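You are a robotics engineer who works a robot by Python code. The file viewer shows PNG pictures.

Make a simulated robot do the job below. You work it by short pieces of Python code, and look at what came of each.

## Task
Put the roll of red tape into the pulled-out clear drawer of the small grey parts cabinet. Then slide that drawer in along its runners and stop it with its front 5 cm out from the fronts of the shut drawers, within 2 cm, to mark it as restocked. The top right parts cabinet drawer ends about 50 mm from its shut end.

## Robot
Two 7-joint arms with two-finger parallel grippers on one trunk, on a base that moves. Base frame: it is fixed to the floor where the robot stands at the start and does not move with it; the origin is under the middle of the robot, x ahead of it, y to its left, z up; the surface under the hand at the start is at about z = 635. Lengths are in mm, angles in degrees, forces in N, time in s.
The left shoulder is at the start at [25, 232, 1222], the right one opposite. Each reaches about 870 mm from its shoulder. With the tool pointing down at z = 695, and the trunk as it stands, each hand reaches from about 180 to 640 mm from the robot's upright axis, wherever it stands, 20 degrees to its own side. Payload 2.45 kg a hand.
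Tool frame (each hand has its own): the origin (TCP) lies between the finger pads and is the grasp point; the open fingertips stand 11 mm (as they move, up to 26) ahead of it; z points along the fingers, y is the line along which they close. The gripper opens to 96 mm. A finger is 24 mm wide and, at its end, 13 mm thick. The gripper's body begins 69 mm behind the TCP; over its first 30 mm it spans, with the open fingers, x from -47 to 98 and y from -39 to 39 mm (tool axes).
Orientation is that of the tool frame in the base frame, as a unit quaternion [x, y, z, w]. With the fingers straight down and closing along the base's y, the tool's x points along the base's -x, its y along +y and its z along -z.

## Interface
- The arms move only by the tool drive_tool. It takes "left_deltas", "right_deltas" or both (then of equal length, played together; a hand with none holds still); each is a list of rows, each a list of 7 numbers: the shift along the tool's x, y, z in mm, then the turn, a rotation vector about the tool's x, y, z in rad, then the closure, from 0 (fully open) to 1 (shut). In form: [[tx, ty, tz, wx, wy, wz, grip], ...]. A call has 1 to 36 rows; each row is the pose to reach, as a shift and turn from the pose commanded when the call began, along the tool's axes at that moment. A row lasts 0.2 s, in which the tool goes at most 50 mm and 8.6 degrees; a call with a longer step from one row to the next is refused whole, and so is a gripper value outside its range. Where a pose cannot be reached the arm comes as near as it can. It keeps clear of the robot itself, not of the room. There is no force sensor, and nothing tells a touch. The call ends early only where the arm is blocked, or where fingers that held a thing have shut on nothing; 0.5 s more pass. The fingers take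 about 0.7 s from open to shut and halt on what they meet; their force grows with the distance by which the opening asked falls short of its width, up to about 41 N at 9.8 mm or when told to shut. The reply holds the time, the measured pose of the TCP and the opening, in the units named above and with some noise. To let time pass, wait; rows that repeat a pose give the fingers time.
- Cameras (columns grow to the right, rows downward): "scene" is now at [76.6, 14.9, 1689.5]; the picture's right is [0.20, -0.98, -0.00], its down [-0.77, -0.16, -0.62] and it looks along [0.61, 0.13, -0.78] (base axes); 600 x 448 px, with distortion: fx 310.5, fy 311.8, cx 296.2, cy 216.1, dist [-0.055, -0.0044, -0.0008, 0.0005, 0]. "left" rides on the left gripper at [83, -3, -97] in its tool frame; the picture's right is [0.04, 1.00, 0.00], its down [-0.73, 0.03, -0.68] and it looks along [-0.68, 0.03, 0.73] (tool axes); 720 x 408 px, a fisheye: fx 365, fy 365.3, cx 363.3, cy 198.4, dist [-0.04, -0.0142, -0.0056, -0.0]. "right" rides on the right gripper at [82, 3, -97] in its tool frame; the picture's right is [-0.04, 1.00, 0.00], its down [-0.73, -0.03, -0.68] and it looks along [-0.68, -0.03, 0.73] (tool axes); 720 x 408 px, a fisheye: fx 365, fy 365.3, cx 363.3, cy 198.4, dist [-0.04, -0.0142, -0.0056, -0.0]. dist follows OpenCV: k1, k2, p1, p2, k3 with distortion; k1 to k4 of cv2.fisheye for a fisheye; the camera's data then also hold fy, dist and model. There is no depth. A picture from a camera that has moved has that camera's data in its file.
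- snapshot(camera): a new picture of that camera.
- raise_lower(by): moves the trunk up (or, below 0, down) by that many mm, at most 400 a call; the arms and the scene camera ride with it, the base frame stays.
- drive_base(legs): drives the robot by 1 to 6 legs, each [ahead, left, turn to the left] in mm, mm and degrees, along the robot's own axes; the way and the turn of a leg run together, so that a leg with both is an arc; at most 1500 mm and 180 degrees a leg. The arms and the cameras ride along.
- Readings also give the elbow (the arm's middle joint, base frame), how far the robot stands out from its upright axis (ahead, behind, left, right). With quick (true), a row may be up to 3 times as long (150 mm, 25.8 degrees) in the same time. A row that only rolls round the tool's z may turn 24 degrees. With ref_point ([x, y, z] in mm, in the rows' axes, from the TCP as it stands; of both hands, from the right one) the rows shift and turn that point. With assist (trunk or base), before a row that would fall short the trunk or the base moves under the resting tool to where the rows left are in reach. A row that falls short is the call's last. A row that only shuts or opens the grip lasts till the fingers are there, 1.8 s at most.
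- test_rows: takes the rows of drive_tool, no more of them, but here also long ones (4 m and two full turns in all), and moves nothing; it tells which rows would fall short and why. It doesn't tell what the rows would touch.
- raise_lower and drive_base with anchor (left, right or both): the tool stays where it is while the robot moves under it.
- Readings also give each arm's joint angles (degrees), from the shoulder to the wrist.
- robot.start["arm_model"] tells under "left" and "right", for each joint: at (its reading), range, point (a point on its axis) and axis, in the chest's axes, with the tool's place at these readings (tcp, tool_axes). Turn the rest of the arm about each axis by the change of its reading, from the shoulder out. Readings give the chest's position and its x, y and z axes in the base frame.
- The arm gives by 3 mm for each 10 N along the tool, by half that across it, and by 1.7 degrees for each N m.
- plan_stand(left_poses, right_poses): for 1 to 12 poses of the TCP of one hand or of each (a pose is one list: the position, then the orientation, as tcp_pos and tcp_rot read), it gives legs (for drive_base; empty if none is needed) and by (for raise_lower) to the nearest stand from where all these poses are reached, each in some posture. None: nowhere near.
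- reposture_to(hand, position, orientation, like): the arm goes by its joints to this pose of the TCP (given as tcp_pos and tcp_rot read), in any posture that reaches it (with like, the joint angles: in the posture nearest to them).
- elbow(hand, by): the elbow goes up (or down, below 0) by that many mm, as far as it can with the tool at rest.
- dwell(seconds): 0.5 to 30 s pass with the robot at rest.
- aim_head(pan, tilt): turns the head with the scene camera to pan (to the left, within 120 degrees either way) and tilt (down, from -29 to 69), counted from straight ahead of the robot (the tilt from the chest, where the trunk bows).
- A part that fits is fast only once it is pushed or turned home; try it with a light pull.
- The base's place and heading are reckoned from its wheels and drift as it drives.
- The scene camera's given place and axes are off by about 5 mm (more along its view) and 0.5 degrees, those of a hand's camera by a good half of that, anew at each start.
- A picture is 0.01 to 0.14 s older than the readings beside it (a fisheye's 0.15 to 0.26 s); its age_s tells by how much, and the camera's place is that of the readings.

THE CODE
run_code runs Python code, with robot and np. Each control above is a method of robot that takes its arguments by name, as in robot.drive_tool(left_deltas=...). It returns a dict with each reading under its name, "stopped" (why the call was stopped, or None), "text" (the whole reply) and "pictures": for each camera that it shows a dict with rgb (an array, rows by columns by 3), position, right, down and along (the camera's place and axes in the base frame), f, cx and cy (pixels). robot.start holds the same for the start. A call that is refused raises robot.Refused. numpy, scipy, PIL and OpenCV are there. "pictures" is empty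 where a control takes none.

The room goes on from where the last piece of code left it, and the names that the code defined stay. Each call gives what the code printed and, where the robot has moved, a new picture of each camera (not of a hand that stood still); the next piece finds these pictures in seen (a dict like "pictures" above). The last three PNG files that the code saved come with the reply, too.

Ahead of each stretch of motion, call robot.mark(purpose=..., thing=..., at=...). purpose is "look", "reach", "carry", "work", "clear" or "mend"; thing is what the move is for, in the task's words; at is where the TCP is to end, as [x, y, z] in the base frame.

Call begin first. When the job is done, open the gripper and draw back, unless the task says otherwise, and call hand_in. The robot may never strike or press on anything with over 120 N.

Request:
begin()

```text
The code runs in /workdir/runs/start0.
time: 0.0
left_tcp_pos: [406.6, 198.5, 1494.2]
left_tcp_rot: [0.0, 1.0, 0.0, 0.001]
left_finger_gap: 96.1
left_joint angles: [165.5, 12.2, -146.6, 56.2, -20.8, 115.1, -158.7]
left_elbow: [141.4, 289.8, 1543.6]
right_tcp_pos: [461.5, -167.6, 997.9]
right_tcp_rot: [0.0, 1.0, -0.001, 0.001]
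right_finger_gap: 95.7
right_joint angles: [84.6, 42.5, -83.9, 108.1, -94.4, 92.9, -114.8]
right_elbow: [295.9, -440.9, 1193.6]
trunk travel left (down, up): [-390.0, 177.0]
robot x, y, heading: [-1.0, -2.8, -0.3]
stands out: [511.0, 277.0, 364.0, 510.0]
chest position: [9.7, 0.2, 1221.7]
chest axes: [[0.9997, 0.0, -0.0259], [0.0, 1.0, 0.0005], [0.0259, -0.0005, 0.9997]]
head pan, tilt: [11.6, 51.3]
at 0 s; pictures: scene, right, left
```

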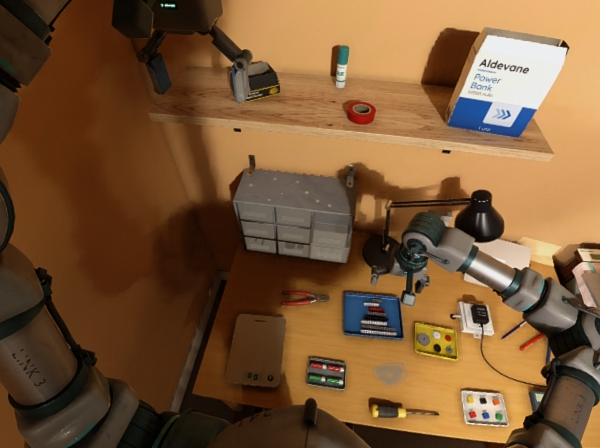

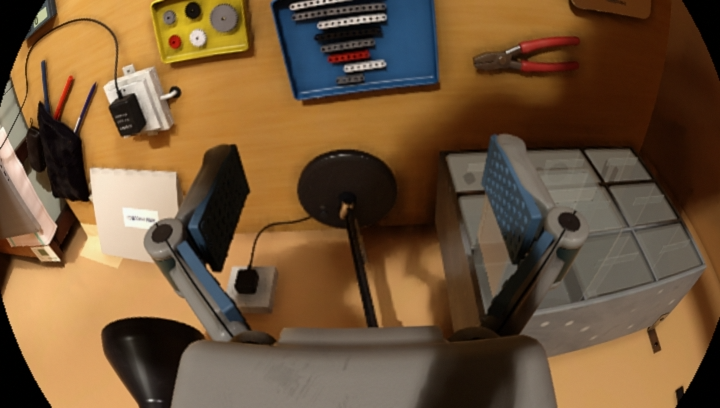

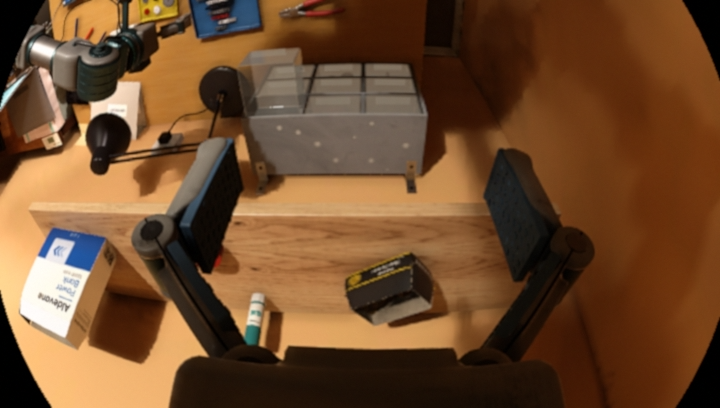

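```python
import cv2, json
from PIL import Image
S=robot.start
print(S.keys())
for k,v in S['pictures'].items():
    print(k,{a:(b if a!='rgb' else b.shape) for a,b in v.items()})
print(S['arm_model'])
def save(p,name,box=None,scale=3):
    im=Image.fromarray(p['rgb'].astype(np.uint8))
    if box: im=im.crop(box)
    im=im.resize((im.width*scale,im.height*scale),Image.BICUBIC)
    im.save(name)
save(S['pictures']['scene'],'a.png',(200,20,440,300),4)
save(S['pictures']['left'],'b.png',(180,20,460,340),4)
save(S['pictures']['right'],'c.png',(410,110,720,380),4)
```

```text
dict_keys(['stopped', 'text', 'time', 'left_tcp_pos', 'left_tcp_rot', 'left_finger_gap', 'left_joint angles', 'left_elbow', 'right_tcp_pos', 'right_tcp_rot', 'right_finger_gap', 'right_joint angles', 'right_elbow', 'trunk travel left (down, up)', 'robot x, y, heading', 'stands out', 'chest position', 'chest axes', 'head pan, tilt', 'pictures', 'arm_model'])
scene {'position': array([  76.6,   14.9, 1689.5]), 'right': array([ 0.2007, -0.9796, -0.0012]), 'down': array([-0.7665, -0.1563, -0.6229]), 'along': array([ 0.6101,  0.126 , -0.7823]), 'f': 310.5, 'cx': 296.2, 'cy': 216.1, 'fy': 311.8, 'dist': array([-0.055 , -0.0044, -0.0008,  0.0005,  0.    ]), 'model': 'radial', 'age_s': 0.022, 'rgb': (448, 600, 3)}
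right {'position': array([ 377.6, -164.8, 1096.1]), 'right': array([0.0392, 0.9992, 0.0011]), 'down': array([ 0.734 , -0.0295,  0.6785]), 'along': array([ 0.6781, -0.0259, -0.7346]), 'f': 365.0, 'cx': 363.3, 'cy': 198.4, 'fy': 365.3, 'dist': array([-0.04  , -0.0142, -0.0056, -0.    ]), 'model': 'fisheye', 'age_s': 0.241, 'rgb': (408, 720, 3)}
left {'position': array([ 324.5,  195.9, 1590.8]), 'right': array([-0.0376,  0.9993, -0.0012]), 'down': array([0.732 , 0.0284, 0.6807]), 'along': array([ 0.6803,  0.0247, -0.7326]), 'f': 365.0, 'cx': 363.3, 'cy': 198.4, 'fy': 365.3, 'dist': array([-0.04  , -0.0142, -0.0056, -0.    ]), 'model': 'fisheye', 'age_s': 0.233, 'rgb': (408, 720, 3)}
{'left': {'at': [165.53, 12.2, -146.64, 56.17, -20.76, 115.08, -158.69], 'range': [[-66.0, 170.0], [-23.0, 147.0], [-147.0, 147.0], [2.0, 144.0], [-164.0, 164.0], [-115.0, 115.0], [-172.0, 172.0]], 'point': [[15.6, 162.0, 1.1], [15.6, 233.0, 1.1], [40.4, 254.8, 98.6], [123.8, 289.3, 323.3], [199.9, 270.5, 394.5], [378.7, 199.7, 491.4], [380.4, 199.6, 436.5]], 'axis': [[0.0, -1.0, 0.0005], [-0.9692, 0.0001, 0.2464], [-0.2409, -0.2118, -0.9472], [0.4895, 0.8162, -0.307], [-0.8303, 0.3286, -0.4502], [0.3632, 0.9316, 0.0102], [-0.031, 0.0011, 0.9995]], 'slides': [False, False, False, False, False, False, False], 'tcp': [385.1, 199.5, 284.9], 'tool_axes': [[-0.9995, 0.0, -0.031], [0.0001, 1.0, -0.0011], [0.031, -0.0011, -0.9995]]}, 'right': {'at': [84.58, 42.48, -83.93, 108.09, -94.37, 92.92, -114.75], 'range': [[-66.0, 170.0], [-23.0, 147.0], [-147.0, 147.0], [2.0, 144.0], [-164.0, 164.0], [-115.0, 115.0], [-172.0, 172.0]], 'point': [[15.6, -160.8, 1.3], [15.6, -231.8, 1.3], [91.3, -301.3, -5.6], [288.3, -441.2, -20.3], [358.2, -361.9, -15.4], [448.0, -166.5, -2.0], [449.6, -166.6, -57.0]], 'axis':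 [[0.0, -1.0, 0.0005], [-0.0909, -0.0005, -0.9959], [0.7345, -0.6753, -0.0667], [0.0193, -0.0775, 0.9968], [0.4167, 0.9069, 0.0624], [-0.9077, 0.4188, -0.0263], [0.0287, -0.0006, -0.9996]], 'slides': [False, False, False, False, False, False, False], 'tcp': [453.9, -166.6, -208.5], 'tool_axes': [[-0.9996, 0.0001, -0.0287], [0.0001, 1.0, -0.0006], [0.0287, -0.0006, -0.9996]]}}
at 0 s; pictures: a.png, b.png, c.png
```

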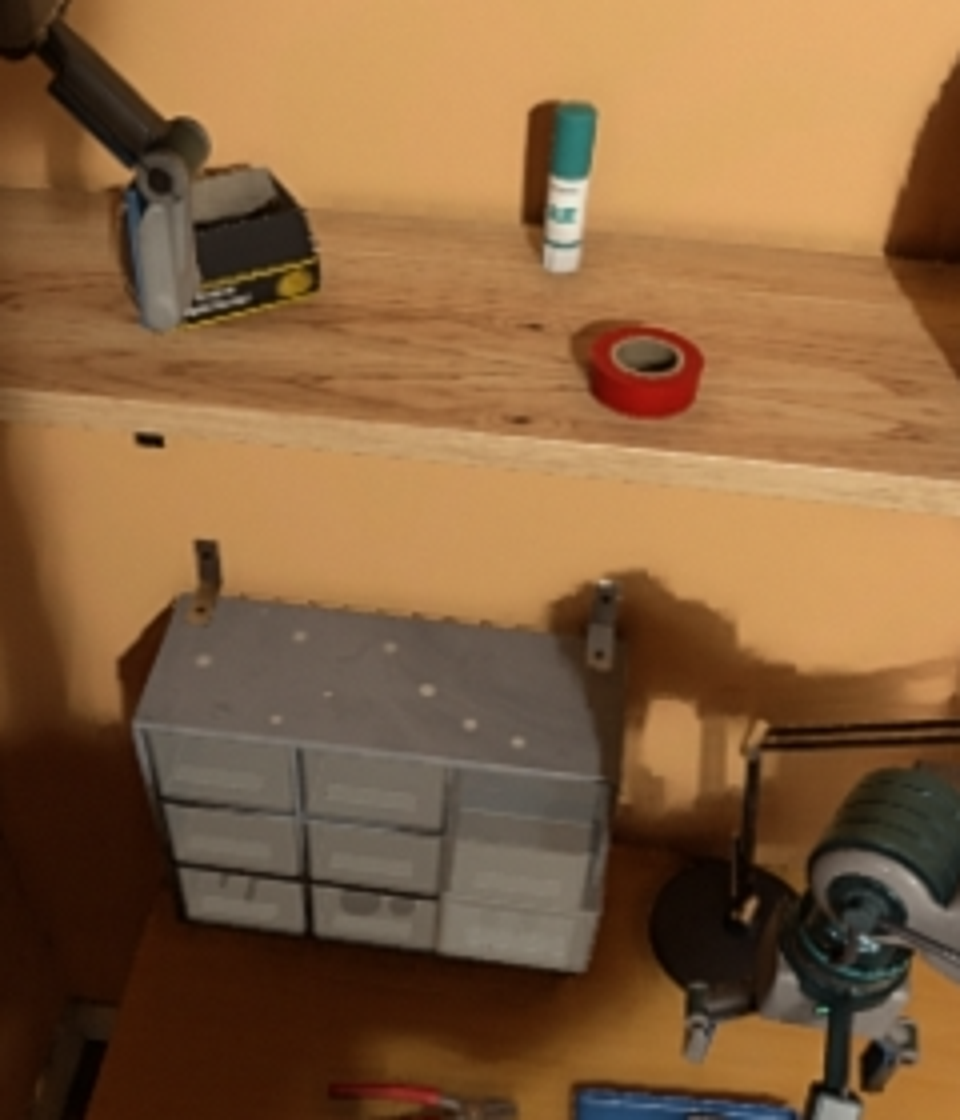

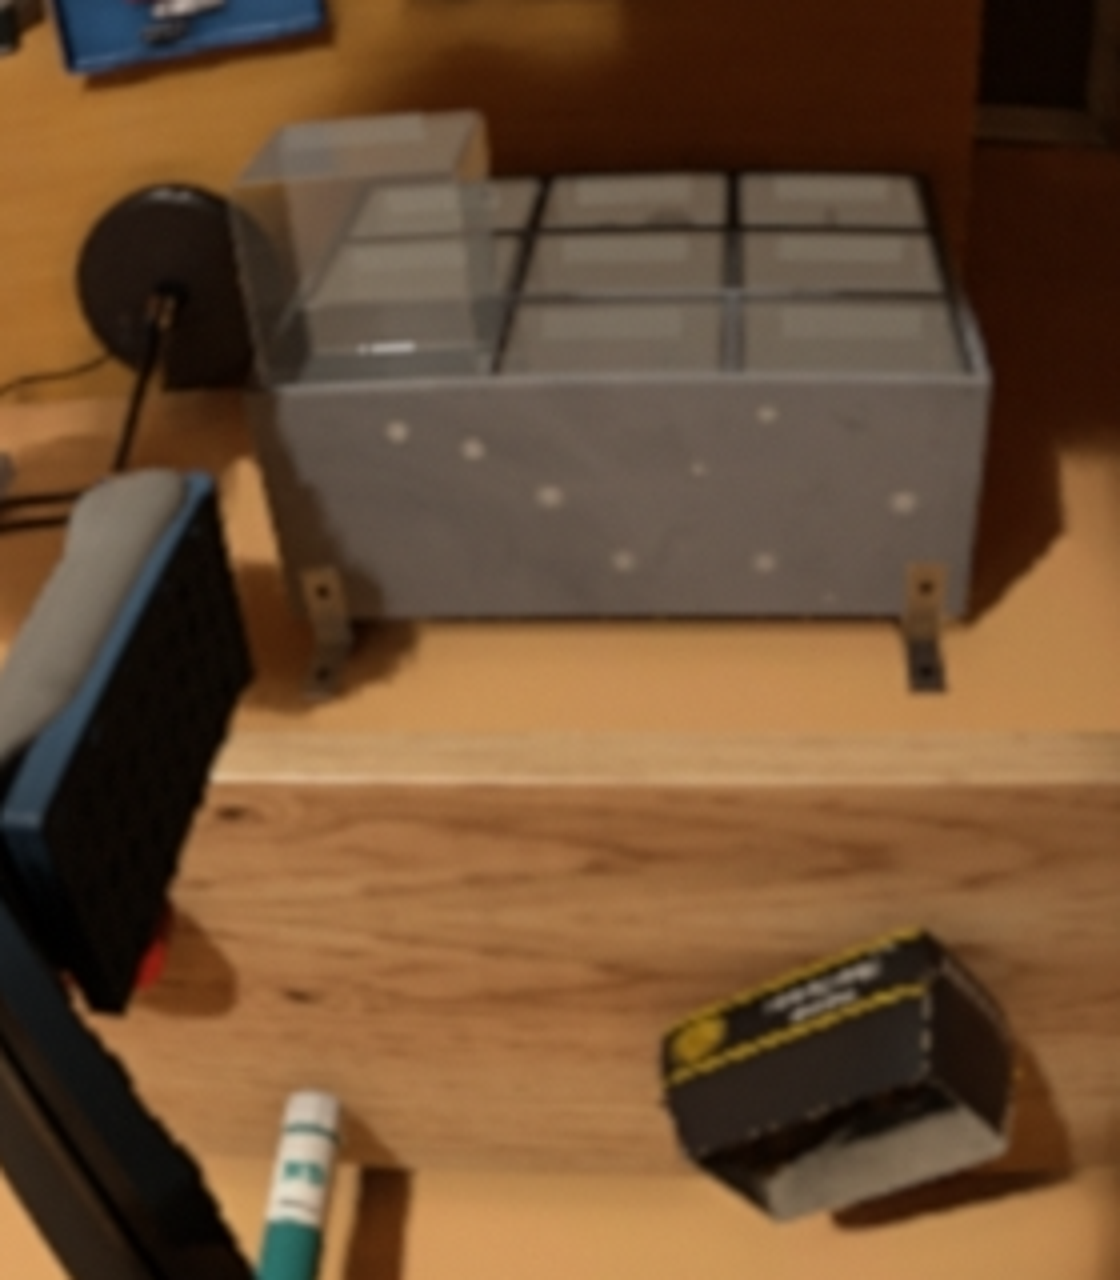

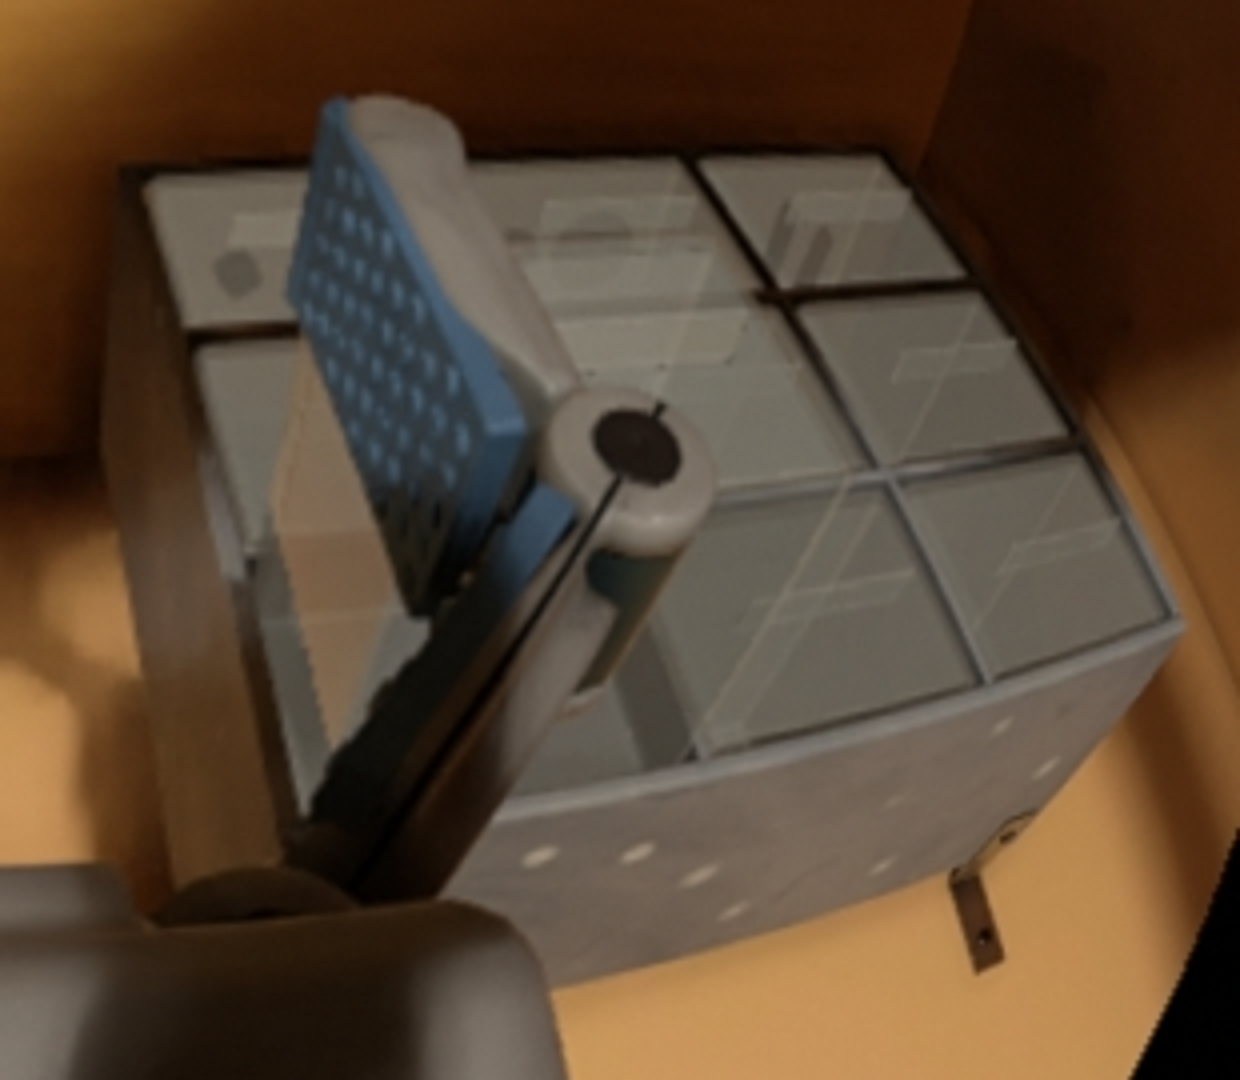

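```python
from scipy.spatial.transform import Rotation as Rot, Slerp
from scipy.optimize import least_squares
def Kof(p): return np.array([[p['f'],0,p['cx']],[0,p.get('fy',p['f']),p['cy']],[0,0,1.]])
def Rof(p): return np.array([p['right'],p['down'],p['along']]).T
def ray(p,uv):
    a=np.array(uv,float).reshape(1,1,2)
    if p['model']=='fisheye': n=cv2.fisheye.undistortPoints(a,Kof(p),np.array(p['dist'],float))
    else: n=cv2.undistortPoints(a,Kof(p),np.array(p['dist'],float))
    d=Rof(p)@np.array([n[0,0,0],n[0,0,1],1.]); return np.array(p['position'],float),d/np.linalg.norm(d)
def proj(p,X):
    X=np.atleast_2d(np.array(X,float)); c=((X-p['position'])@Rof(p)).reshape(-1,1,3)
    if p['model']=='fisheye': uv,_=cv2.fisheye.projectPoints(c,np.zeros(3),np.zeros(3),Kof(p),np.array(p['dist'],float))
    else: uv,_=cv2.projectPoints(c,np.zeros(3),np.zeros(3),Kof(p),np.array(p['dist'],float))
    return uv.reshape(-1,2)
def tri(obs):
    A=np.zeros((3,3));b=np.zeros(3)
    for p,uv in obs:
        o,d=ray(p,uv);M=np.eye(3)-np.outer(d,d);A+=M;b+=M@o
    X=np.linalg.solve(A,b)
    return X,[np.round(proj(p,X)[0]-uv,1) for p,uv in obs]
def onplane(p,uv,val,ax=2):
    o,d=ray(p,uv);return o+d*(val-o[ax])/d[ax]
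def un(xy,org,s=4): return np.array(org)+(np.array(xy)+.5)/s-.5
np.set_printoptions(suppress=True,precision=2)
P0=S['pictures'];ps,pl,pr=P0['scene'],P0['left'],P0['right']
dots=[((518,742),(398,432),(540,857)),((470,724),(473,449),(637,852)),((427,690),(550,496),(699,875)),((390,647),(624,561),(733,911)),((300,636),(765,563),(883,865)),((276,719),(767,414),(1003,725)),((204,660),(904,502),(1046,768)),((135,722),(990,378),(1182,626)),((208,553),(927,670),(984,936))]
for a,b,c in dots:
    print(tri([(ps,un(a,(200,20))),(pl,un(b,(180,20))),(pr,un(c,(410,110)))]))
print('shelf')
for a,b in [((535,326),(296,995)),((520,419),(230,813)),((562,268),(312,1100))]:
    print(tri([(ps,un(a,(200,20))),(pl,un(b,(180,20)))]))
save(ps,'a.png',(290,190,370,280),12)
save(pl,'b.png',(225,35,325,135),10)
save(ps,'c.png',(335,90,390,135),18)
```

```text
(array([736.52,  34.35, 929.55]), [array([ 2.6, -0.1]), array([ 2.5, -0.3]), array([ 2.5, -0.5])])
(array([747.99,  75.23, 928.84]), [array([2.6, 0. ]), array([ 2.6, -0.2]), array([ 2.2, -0.4])])
(array([778.01, 116.41, 928.95]), [array([ 2.5, -0. ]), array([ 2.7, -0.2]), array([ 1.9, -0.4])])
(array([821.26, 156.86, 929.09]), [array([ 2.4, -0.1]), array([ 2.6, -0.3]), array([ 1.5, -0.4])])
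(array([818.8 , 236.73, 929.27]), [array([ 2.1, -0.2]), array([ 2.6, -0.6]), array([ 0.8, -0. ])])
(array([721.21, 232.78, 929.15]), [array([ 2.2, -0. ]), array([ 2.7, -0.3]), array([ 0.9, -0.1])])
(array([774.2 , 310.73, 929.  ]), [array([ 2. , -0.1]), array([ 2.4, -0.3]), array([ 0.7, -0.2])])
(array([695.95, 347.77, 926.05]), [array([1.7, 0.3]), array([2. , 0.4]), array([ 0.6, -0.3])])
(array([867.16, 331.3 , 963.71]), [array([1.9, 0.2]), array([2.3, 0. ]), array([ 0.6, -0.1])])
shelf
(array([ 723.28,   60.6 , 1304.85]), [array([ 0.4, -1.2]), array([ 0.5, -1.9])])
(array([ 633.19,   56.99, 1304.32]), [array([ 0.5, -1.1]), array([ 0.7, -1.9])])
(array([ 791.66,   52.81, 1304.88]), [array([ 0.4, -1.3]), array([ 0.4, -2. ])])
at 0 s; pictures: a.png, b.png, c.png
```

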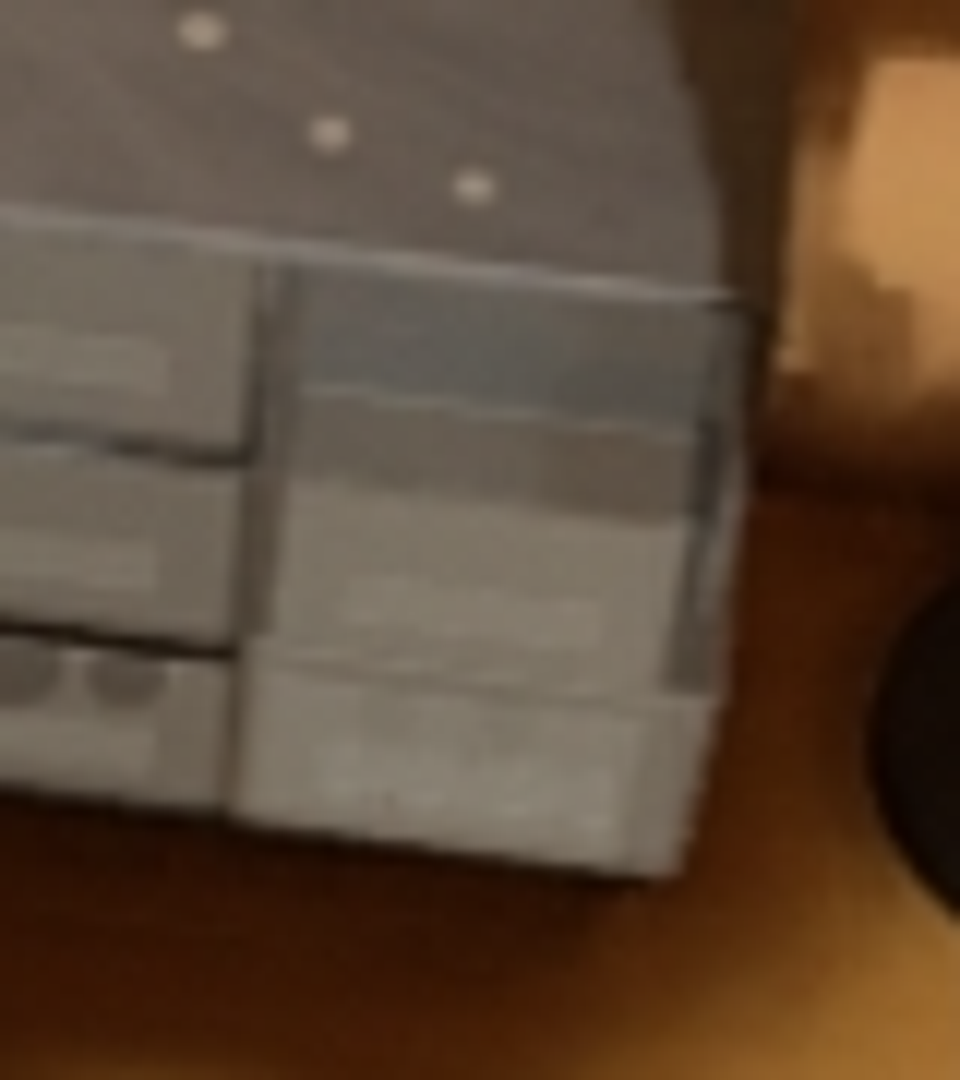

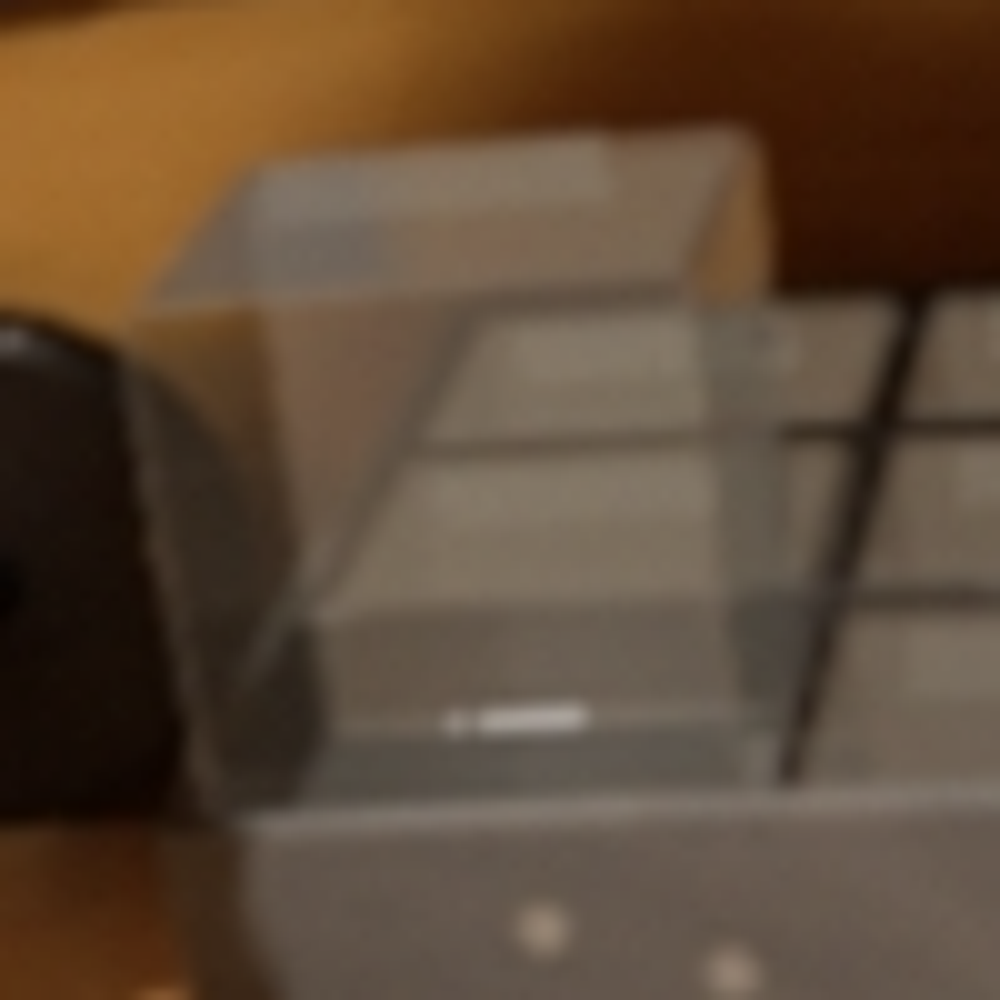

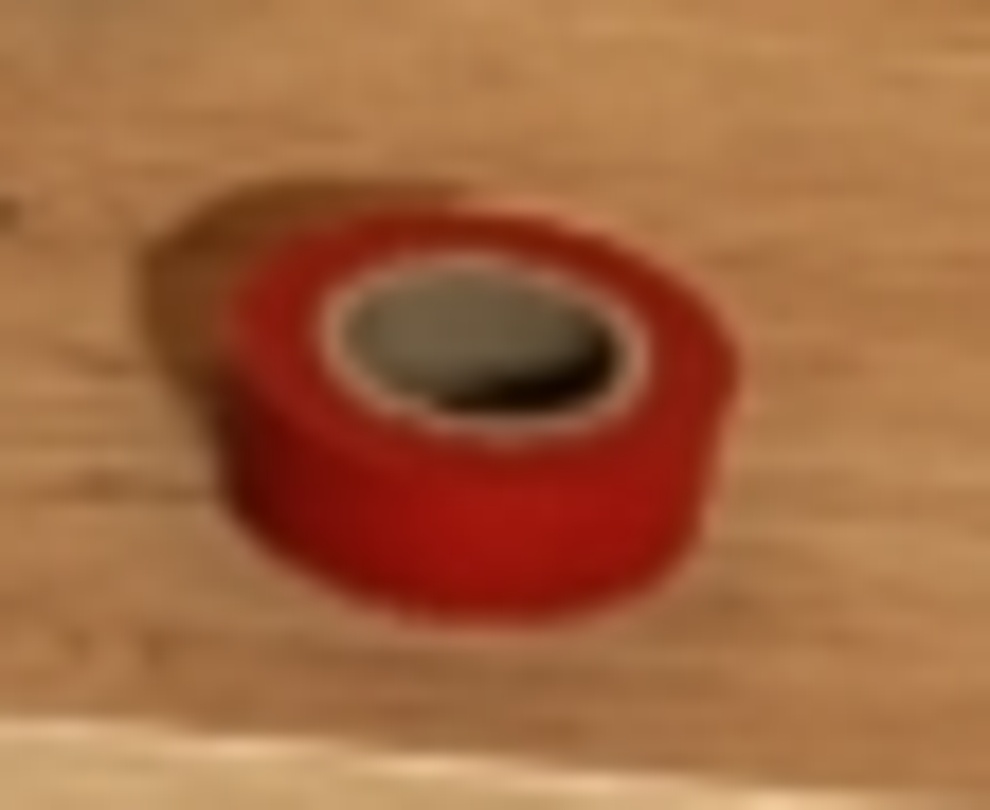

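```python
def avg(cam,n=6):
    L=[robot.snapshot(camera=cam)['pictures'][cam] for i in range(n)]
    p=dict(L[0]); p['rgb']=np.mean([l['rgb'].astype(float) for l in L],0)
    for k in ['position','right','down','along']: p[k]=np.mean([l[k] for l in L],0)
    return p
ps,pl,pr=avg('scene'),avg('left'),avg('right')
for p in (ps,pl,pr): print(p['position'],p['along'])
print('desk edge',[onplane(ps,uv,635) for uv in [(192,393),(260,405),(400,429),(500,443)]])
print('shelf edge',[onplane(ps,uv,1305) for uv in [(150,113),(200,118),(300,127),(440,140),(553,153)]])
print('shelf back',[onplane(ps,uv,1305) for uv in [(210,68),(300,75),(410,83)]])
print('tape top',[onplane(ps,un(uv,(335,90),18),1328) for uv in [(222,325),(742,365),(485,345)]])
print('tape bottom front',onplane(ps,un((480,622),(335,90),18),1305))
print('drawer',tri([(ps,un((247,637),(290,190),12)),(pl,un((688,270),(225,35),10))]),tri([(ps,un((720,697),(290,190),12)),(pl,un((128,315),(225,35),10))]))
print('drawer bottom',tri([(ps,un((232,820),(290,190),12)),(pl,un((755,125),(225,35),10))]),tri([(ps,un((682,876),(290,190),12)),(pl,un((250,162),(225,35),10))]))
def Rtool(tilt,yaw=0,roll=0):
    return Rot.from_euler('z',yaw,degrees=True)*Rot.from_euler('y',-tilt,degrees=True)*Rot.from_quat([0,1,0,0])*Rot.from_euler('z',roll,degrees=True)
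for tilt in (0,10,20,30,45):
  for yaw in (0,-20):
    q=Rtool(tilt,yaw).as_quat().tolist()
    r=robot.plan_stand(left_poses=[[675,-5,1330]+q,[660,-5,1380]+q])
    print(tilt,yaw,r['text'])
save(ps,'a.png',None,2)
```

```text
[  76.6   14.9 1689.5] [ 0.61  0.13 -0.78]
[ 324.5  195.9 1590.8] [ 0.68  0.02 -0.73]
[ 377.6 -164.8 1096.1] [ 0.68 -0.03 -0.73]
desk edge [array([162.51, 358.29, 635.  ]), array([175.95, 146.73, 635.  ]), array([ 193.65, -264.57,  635.  ]), array([ 203.56, -553.52,  635.  ])]
shelf edge [array([ 595.63,  451.41, 1305.  ]), array([ 597.44,  332.74, 1305.  ]), array([ 606.85,  116.08, 1305.  ]), array([ 623.5 , -165.99, 1305.  ]), array([ 634.62, -391.69, 1305.  ])]
shelf back [array([ 814.79,  397.22, 1305.  ]), array([ 821.11,  158.27, 1305.  ]), array([ 840.44, -113.72, 1305.  ])]
tape top [array([ 660.91,   27.6 , 1328.  ]), array([ 665.43,  -31.87, 1328.  ]), array([ 663.2 ,   -2.54, 1328.  ])]
tape bottom front [ 642.86   -6.94 1305.  ]
drawer (array([576.08,  74.31, 940.96]), [array([ 0.9, -0.8]), array([ 1.2, -1.4])]) (array([579.69, -38.74, 943.93]), [array([ 0.8, -0.8]), array([ 1. , -1.3])])
drawer bottom (array([574.29,  74.77, 858.97]), [array([ 1. , -0.8]), array([ 1.3, -1.3])]) (array([580.85, -39.58, 856.02]), [array([ 0.4, -0.4]), array([ 0.5, -0.6])])
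0 0 legs: [[75.0, -75.0, 0.0], [0.0, 0.0, -30.0]]
by: 100.0
0 -20 legs: [[75.0, -75.0, 0.0], [0.0, 0.0, -30.0]]
by: 100.0
10 0 legs: [[75.0, 0.0, 0.0], [0.0, 0.0, -30.0]]
by: 100.0
10 -20 legs: [[75.0, 0.0, 0.0], [0.0, 0.0, -30.0]]
by: 100.0
20 0 legs: [[75.0, -75.0, 0.0], [0.0, 0.0, -15.0]]
by: 100.0
20 -20 legs: [[75.0, -75.0, 0.0], [0.0, 0.0, -15.0]]
by: 100.0
30 0 legs: [[75.0, -150.0, 0.0]]
by: 100.0
30 -20 legs: [[75.0, -150.0, 0.0]]
by: 100.0
45 0 legs: [[75.0, 0.0, 0.0]]
by: 100.0
45 -20 legs: [[75.0, -75.0, 0.0]]
by: 0.0
at 0 s; pictures: scene, a.png
```

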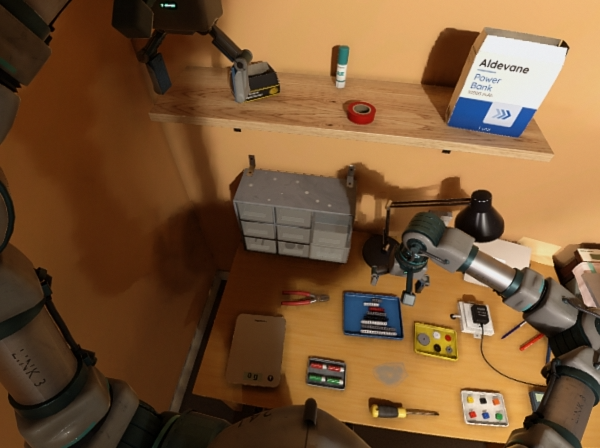

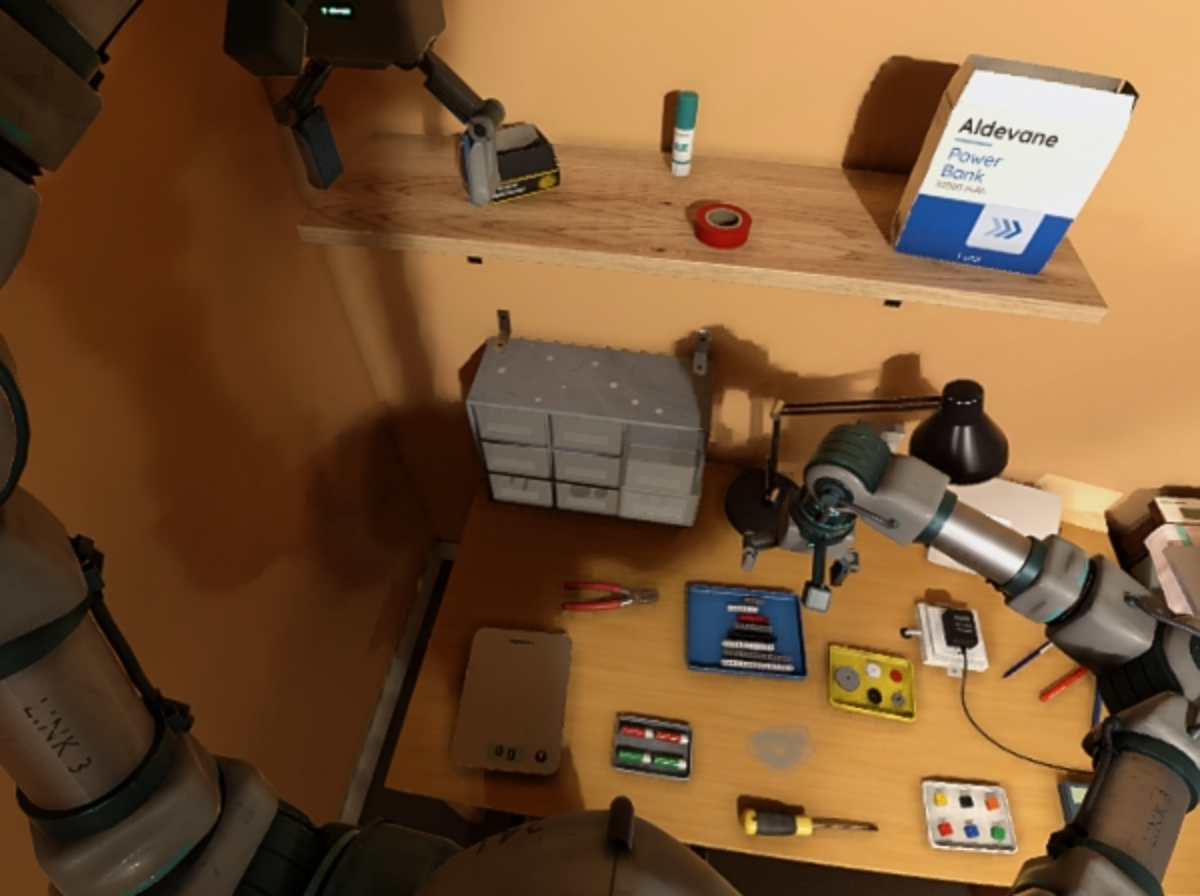

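```python
AM=S['arm_model']
def fk(hand,q,chest_p,chest_R):
    m=AM[hand];R=np.eye(3);t=np.zeros(3);pts=[]
    for i in range(7):
        a=np.array(m['axis'][i]);a/=np.linalg.norm(a);p=np.array(m['point'][i])
        pts.append(chest_p+chest_R@(R@p+t))
        Ri=Rot.from_rotvec(a*np.radians(q[i]-m['at'][i])).as_matrix()
        t=R@(p-Ri@p)+t;R=R@Ri
    return chest_p+chest_R@(R@np.array(m['tcp'])+t), chest_R@R@np.array(m['tool_axes']).T, np.array(pts)
cp=np.array(S['chest position']);cR=np.array(S['chest axes']).T
print(fk('left',S['left_joint angles'],cp,cR))
def ik(hand,pos,R,q0,dz=0):
    rg=np.array(AM[hand]['range']);q0=np.clip(q0,rg[:,0]+.1,rg[:,1]-.1)
    def f(q):
        p,Rm,_=fk(hand,q,cp+[0,0,dz],cR)
        return np.r_[p-pos,200*(Rot.from_matrix(Rm)*R.inv()).as_rotvec(),0.01*(q-q0)]
    s=least_squares(f,q0,bounds=(rg[:,0],rg[:,1]))
    return s.x,np.linalg.norm(s.fun[:6]),fk(hand,s.x,cp+[0,0,dz],cR)[2]
for dz in (100,170):
  for tilt in (10,15,20,25):
    for yaw in (-20,-40):
      for z in (1335,1380):
        q,e,pts=ik('left',np.array([665,-3,z]),Rtool(tilt,yaw),np.array([110,10,-100,40,-60,80,-150.]),dz)
        print(dz,tilt,yaw,z,q.round(),round(e,1),np.linalg.norm(pts[5]-pts[1]).round())
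save(ps,'a.png',(270,270,510,370),6)
save(pr,'b.png',(90,0,610,150),3)
save(pl,'c.png',(120,0,360,60),6)
```

```text
(array([ 402.09,  199.48, 1496.37]), array([[-1.,  0.,  0.],
       [ 0.,  1.,  0.],
       [-0.,  0., -1.]]), array([[  25.32,  162.2 , 1222.48],
       [  25.32,  233.2 , 1222.51],
       [  52.69,  254.95, 1319.34],
       [ 141.99,  289.32, 1541.79],
       [ 219.95,  270.42, 1610.92],
       [ 401.23,  199.41, 1702.98],
       [ 401.45,  199.38, 1648.05]]))
100 10 -20 1335 [ 110.  -12.  -83.   14.  -89.   96. -172.] 13.1 662.0
100 10 -20 1380 [ 114.  -12.  -82.   14.  -90.   97. -172.] 24.0 662.0
100 10 -40 1335 [ 108.    1.  -80.   42.  -90.   93. -172.] 37.3 638.0
100 10 -40 1380 [ 111.    0.  -79.   40.  -90.   95. -172.] 46.3 642.0
100 15 -20 1335 [ 111.  -12.  -90.   15.  -82.   93. -172.] 0.7 662.0
100 15 -20 1380 [ 114.  -12.  -82.   14.  -89.   95. -172.] 11.6 662.0
100 15 -40 1335 [ 107.    3.  -80.   45.  -90.   90. -172.] 28.0 633.0
100 15 -40 1380 [ 111.    2.  -78.   42.  -90.   92. -172.] 36.5 638.0
100 20 -20 1335 [ 116.   -2. -105.   37.  -69.   81. -162.] 0.0 645.0
100 20 -20 1380 [ 117.  -10. -105.   19.  -67.   88. -171.] 0.0 661.0
100 20 -40 1335 [ 107.    5.  -80.   48.  -90.   86. -172.] 19.2 628.0
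100 20 -40 1380 [ 110.    4.  -78.   45.  -90.   89. -172.] 27.3 633.0
100 25 -20 1335 [ 117.    3. -105.   48.  -72.   75. -156.] 0.0 627.0
100 25 -20 1380 [ 120.   -1. -104.   39.  -69.   80. -161.] 0.0 643.0
100 25 -40 1335 [ 106.    7.  -80.   52.  -90.   82. -172.] 11.0 621.0
100 25 -40 1380 [ 109.    6.  -77.   48.  -90.   85. -172.] 18.5 627.0
170 10 -20 1335 [ 107.  -12. -102.   16.  -73.   90. -172.] 0.1 662.0
170 10 -20 1380 [ 108.  -13.  -85.   14.  -89.   95. -172.] 7.9 662.0
170 10 -40 1335 [ 103.    2.  -84.   45.  -90.   89. -172.] 26.8 633.0
170 10 -40 1380 [ 106.    1.  -82.   43.  -90.   92. -172.] 33.1 636.0
170 15 -20 1335 [ 110.   -2. -107.   38.  -69.   80. -161.] 0.0 644.0
170 15 -20 1380 [ 113.   -7. -106.   27.  -68.   86. -167.] 0.0 656.0
170 15 -40 1335 [ 102.    4.  -84.   48.  -90.   85. -172.] 18.1 627.0
170 15 -40 1380 [ 105.    3.  -81.   46.  -90.   88. -172.] 24.0 631.0
170 20 -20 1335 [ 112.    3. -107.   49.  -72.   74. -155.] 0.0 626.0
170 20 -20 1380 [ 115.    0. -106.   42.  -70.   78. -159.] 0.0 638.0
170 20 -40 1335 [ 102.    7.  -84.   52.  -90.   81. -172.] 10.1 620.0
170 20 -40 1380 [ 105.    6.  -81.   50.  -90.   85. -172.] 15.5 625.0
170 25 -20 1335 [ 113.    6. -108.   57.  -76.   68. -150.] 0.0 609.0
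170 25 -20 1380 [ 116.    5. -106.   52.  -73.   72. -153.] 0.0 620.0
170 25 -40 1335 [ 101.   10.  -84.   56.  -90.   77. -172.] 2.7 611.0
170 25 -40 1380 [ 104.    8.  -81.   53.  -90.   81. -172.] 7.6 617.0
at 0 s; pictures: a.png, b.png, c.png
```

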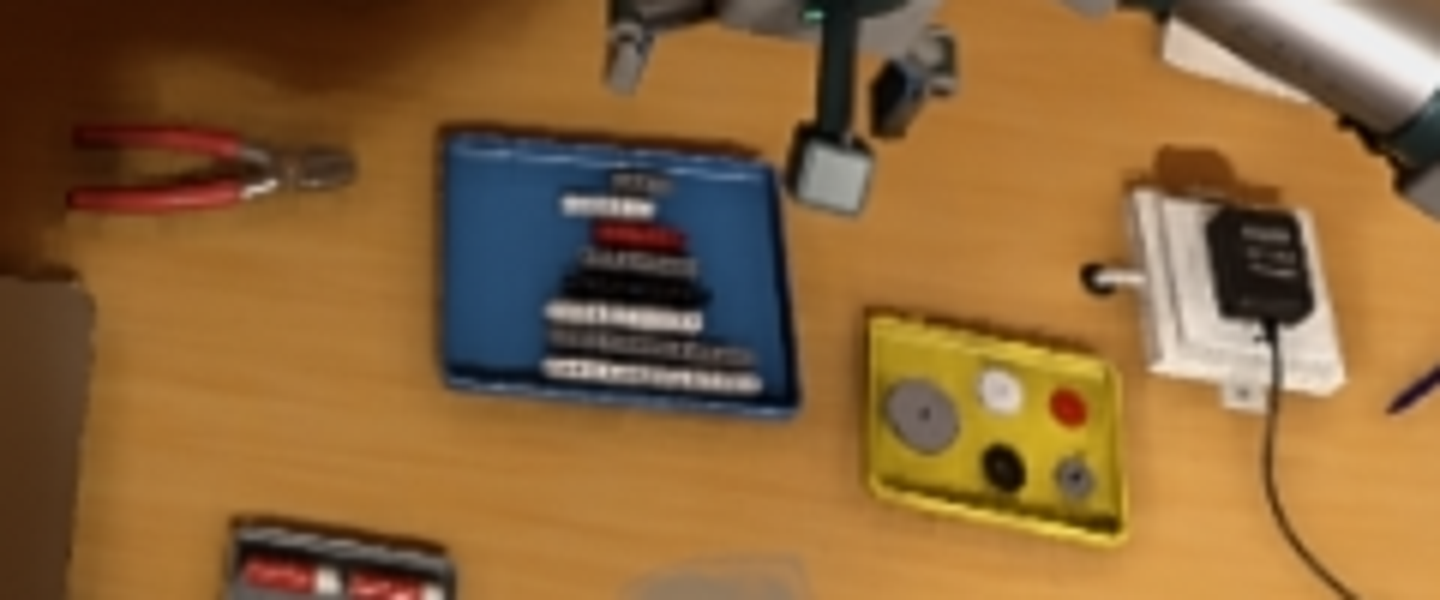

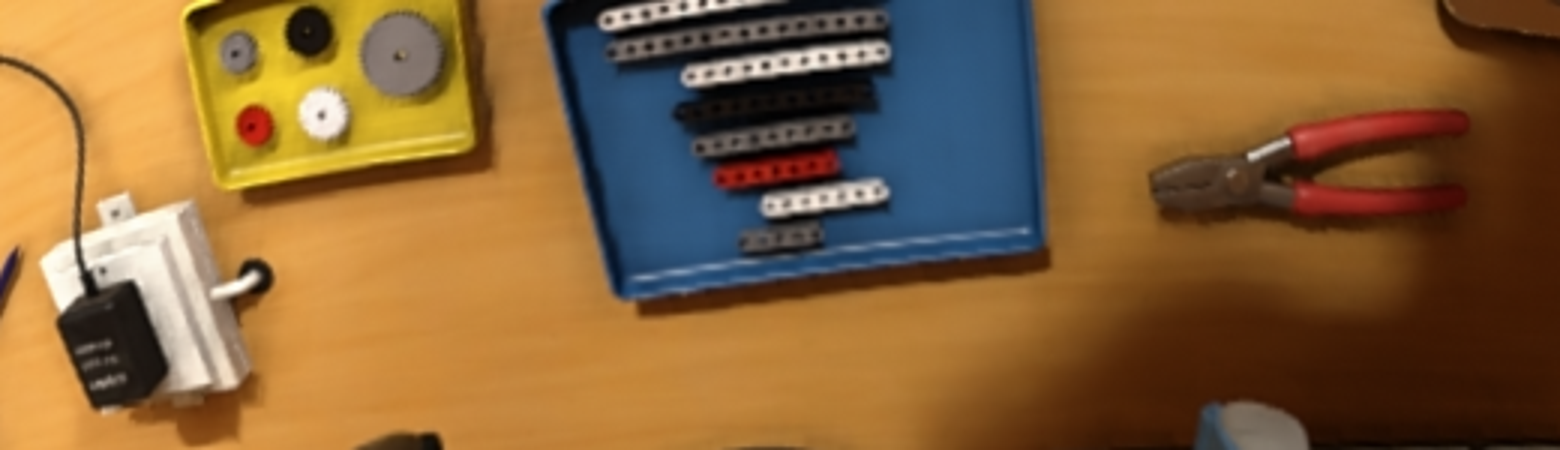

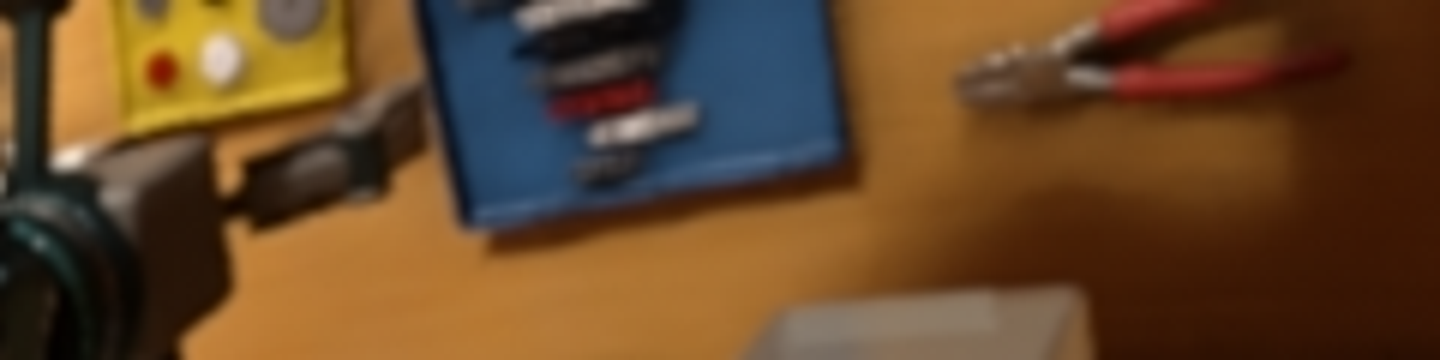

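```python
views={'s0':('scene',ps),'l0':('left',pl),'r0':('right',pr)}
F=[]  # (group, {view:uv})
for i,(a,b,c) in enumerate(dots):
    F.append(('top' if i<7 else None,{'s0':un(a,(200,20)),'l0':un(b,(180,20)),'r0':un(c,(410,110))}))
for a,b in [((535,326),(296,995)),((520,419),(230,813))]:
    F.append(('shelf',{'s0':un(a,(200,20)),'l0':un(b,(180,20))}))
F.append((None,{'s0':un((294,283),(200,20)),'l0':un((699,1039),(180,20))}))
D=[((1068,407),(253,126),(161,71)),((1000,389),(322,115),(221,60)),((923,414),(401,56),None),((1075,478),(236,53),None),((1003,468),(308,31),None),((608,207),(825,198),(643,125)),((638,237),(777,171),(602,101)),((355,168),(1150,186),(958,86)),((73,137),(1467,196),(1347,58)),((68,200),(1470,122),None),((1245,392),(116,213),None)]
for a,b,c in D:
    o={'s0':un(a,(270,270),6),'r0':un(b,(90,0),3)}
    if c:o['l0']=un(c,(120,0),6)
    F.append((None,o))
def corr(p,c):
    q=dict(p);R=Rof(p);u,_,vt=np.linalg.svd(R);R=u@vt
    q['position']=p['position']+R@c[:3];R=R@Rot.from_rotvec(np.radians(c[3:])).as_matrix()
    q['right'],q['down'],q['along']=R.T;return q
cams=['scene','left','right']
def BA():
    X0=np.array([tri([(views[v][1],uv) for v,uv in o.items()])[0] for g,o in F])
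    def f(x):
        C={c:x[6*i:6*i+6] for i,c in enumerate(cams)};X=x[18:].reshape(-1,3);r=[]
        V={v:corr(p,C[c]) for v,(c,p) in views.items()}
        for v in V:
            idx=[i for i,(g,o) in enumerate(F) if v in o]
            if idx: r+=list(((proj(V[v],X[idx])-np.array([F[i][1][v] for i in idx]))/0.4).ravel())
        for g in ('top','shelf'):
            z=X[[i for i,ff in enumerate(F) if ff[0]==g],2];r+=list((z-z.mean())/0.3)
        r+=list(C['scene']/[3,3,5,.35,.35,.35])+list(C['left']/[2,2,3,.22,.22,.22])+list(C['right']/[2,2,3,.22,.22,.22])
        return np.array(r)
    s=least_squares(f,np.r_[np.zeros(18),X0.ravel()],loss='soft_l1',f_scale=2)
    cov=np.linalg.inv(s.jac.T@s.jac);sd=np.sqrt(np.diag(cov))
    return {c:s.x[6*i:6*i+6] for i,c in enumerate(cams)},s.x[18:].reshape(-1,3),sd[18:].reshape(-1,3),np.sqrt(np.mean(s.fun**2))
C,X,sd,rms=BA();print(C,rms);print(np.c_[X,sd])
cs,cl,cr=corr(ps,C['scene']),corr(pl,C['left']),corr(pr,C['right'])
print('drawer',tri([(cs,un((247,637),(290,190),12)),(cl,un((688,270),(225,35),10))]),tri([(cs,un((720,697),(290,190),12)),(cl,un((128,315),(225,35),10))]))
print('drawer bottom',tri([(cs,un((232,820),(290,190),12)),(cl,un((755,125),(225,35),10))]),tri([(cs,un((682,876),(290,190),12)),(cl,un((250,162),(225,35),10))]))
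def save2(p,name,box,scale,pts=None,lines=None,gain=True):
    a=p['rgb'][box[1]:box[3],box[0]:box[2]].astype(np.float32)
    if gain:
        lo,hi=np.percentile(a,1),np.percentile(a,99.7);a=(a-lo)/(hi-lo)*255
    a=np.clip(cv2.resize(a,None,fx=scale,fy=scale,interpolation=cv2.INTER_CUBIC),0,255).astype(np.uint8)
    T=lambda X:((proj(p,X)-box[:2]+.5)*scale-.5).round().astype(np.int32)
    if pts is not None:
        for u in T(pts): cv2.circle(a,(int(u[0]),int(u[1])),3,(0,255,0),-1)
    for l in (lines or []):
        l=np.array(l,float);d=np.vstack([np.linspace(l[i],l[i+1],8) for i in range(len(l)-1)])
        cv2.polylines(a,[T(d)],False,(0,255,0),1)
    Image.fromarray(a).save(name)
save2(cr,'a.png',(450,130,680,340),5)
save2(cl,'b.png',(225,35,325,135),10)
save2(cs,'c.png',(290,190,370,280),12)
```

```text
{'scene': array([ 1.93,  0.82, -3.81,  0.02,  0.54, -0.09]), 'left': array([ 0.73, -0.15,  1.96,  0.06,  0.02, -0.17]), 'right': array([ 0.2 ,  0.35, -0.78, -0.01, -0.01,  0.12])} 0.4056539690555473
[[ 736.04   30.35  931.1     3.25    1.97    3.28]
 [ 746.69   70.81  931.02    3.31    2.04    3.29]
 [ 776.64  111.88  931.05    3.48    2.15    3.29]
 [ 819.9   152.29  931.09    3.74    2.31    3.3 ]
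 [ 817.22  232.03  931.13    3.8     2.57    3.31]
 [ 719.78  227.9   931.13    3.27    2.42    3.29]
 [ 772.51  305.46  931.13    3.61    2.79    3.3 ]
 [ 694.11  342.05  928.8     3.41    2.91    3.49]
 [ 864.51  325.86  965.79    4.31    3.01    3.53]
 [ 745.83   54.37 1291.19    4.38    2.01    3.06]
 [ 650.46   50.72 1291.23    3.6     1.88    3.06]
 [ 745.56  200.3  1301.46    6.05    2.08    4.08]
 [ 489.92 -435.23  637.09    3.41    5.01    8.34]
 [ 491.58 -395.35  640.29    3.44    4.68    8.62]
 [ 472.17 -353.41  633.69    3.5     4.55   10.23]
 [ 450.57 -435.89  637.02    3.09    4.76    7.98]
 [ 449.7  -396.82  634.49    3.1     4.52    8.54]
 [ 559.94 -169.26  640.35    3.22    2.27    5.85]
 [ 546.83 -189.73  637.03    3.22    2.33    6.12]
 [ 555.56  -19.79  634.35    3.01    2.16    5.13]
 [ 542.61  152.74  638.52    2.97    2.46    4.88]
 [ 501.94  145.9   638.52    2.96    2.86    5.4 ]
 [ 520.54 -543.62  625.45    3.76    5.92    7.94]]
drawer (array([588.11,  67.7 , 919.18]), [array([-0.2,  0.1]), array([-0.2,  0.2])]) (array([592.62, -49.36, 921.14]), [array([-0.1,  0.1]), array([-0.2,  0.2])])
drawer bottom (array([586.28,  67.78, 834.64]), [array([-0.1,  0.1]), array([-0.2,  0.2])]) (array([593.63, -50.56, 830.7 ]), [array([-0.6,  0.5]), array([-0.8,  0.9])])
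at 0 s; pictures: a.png, b.png, c.png
```

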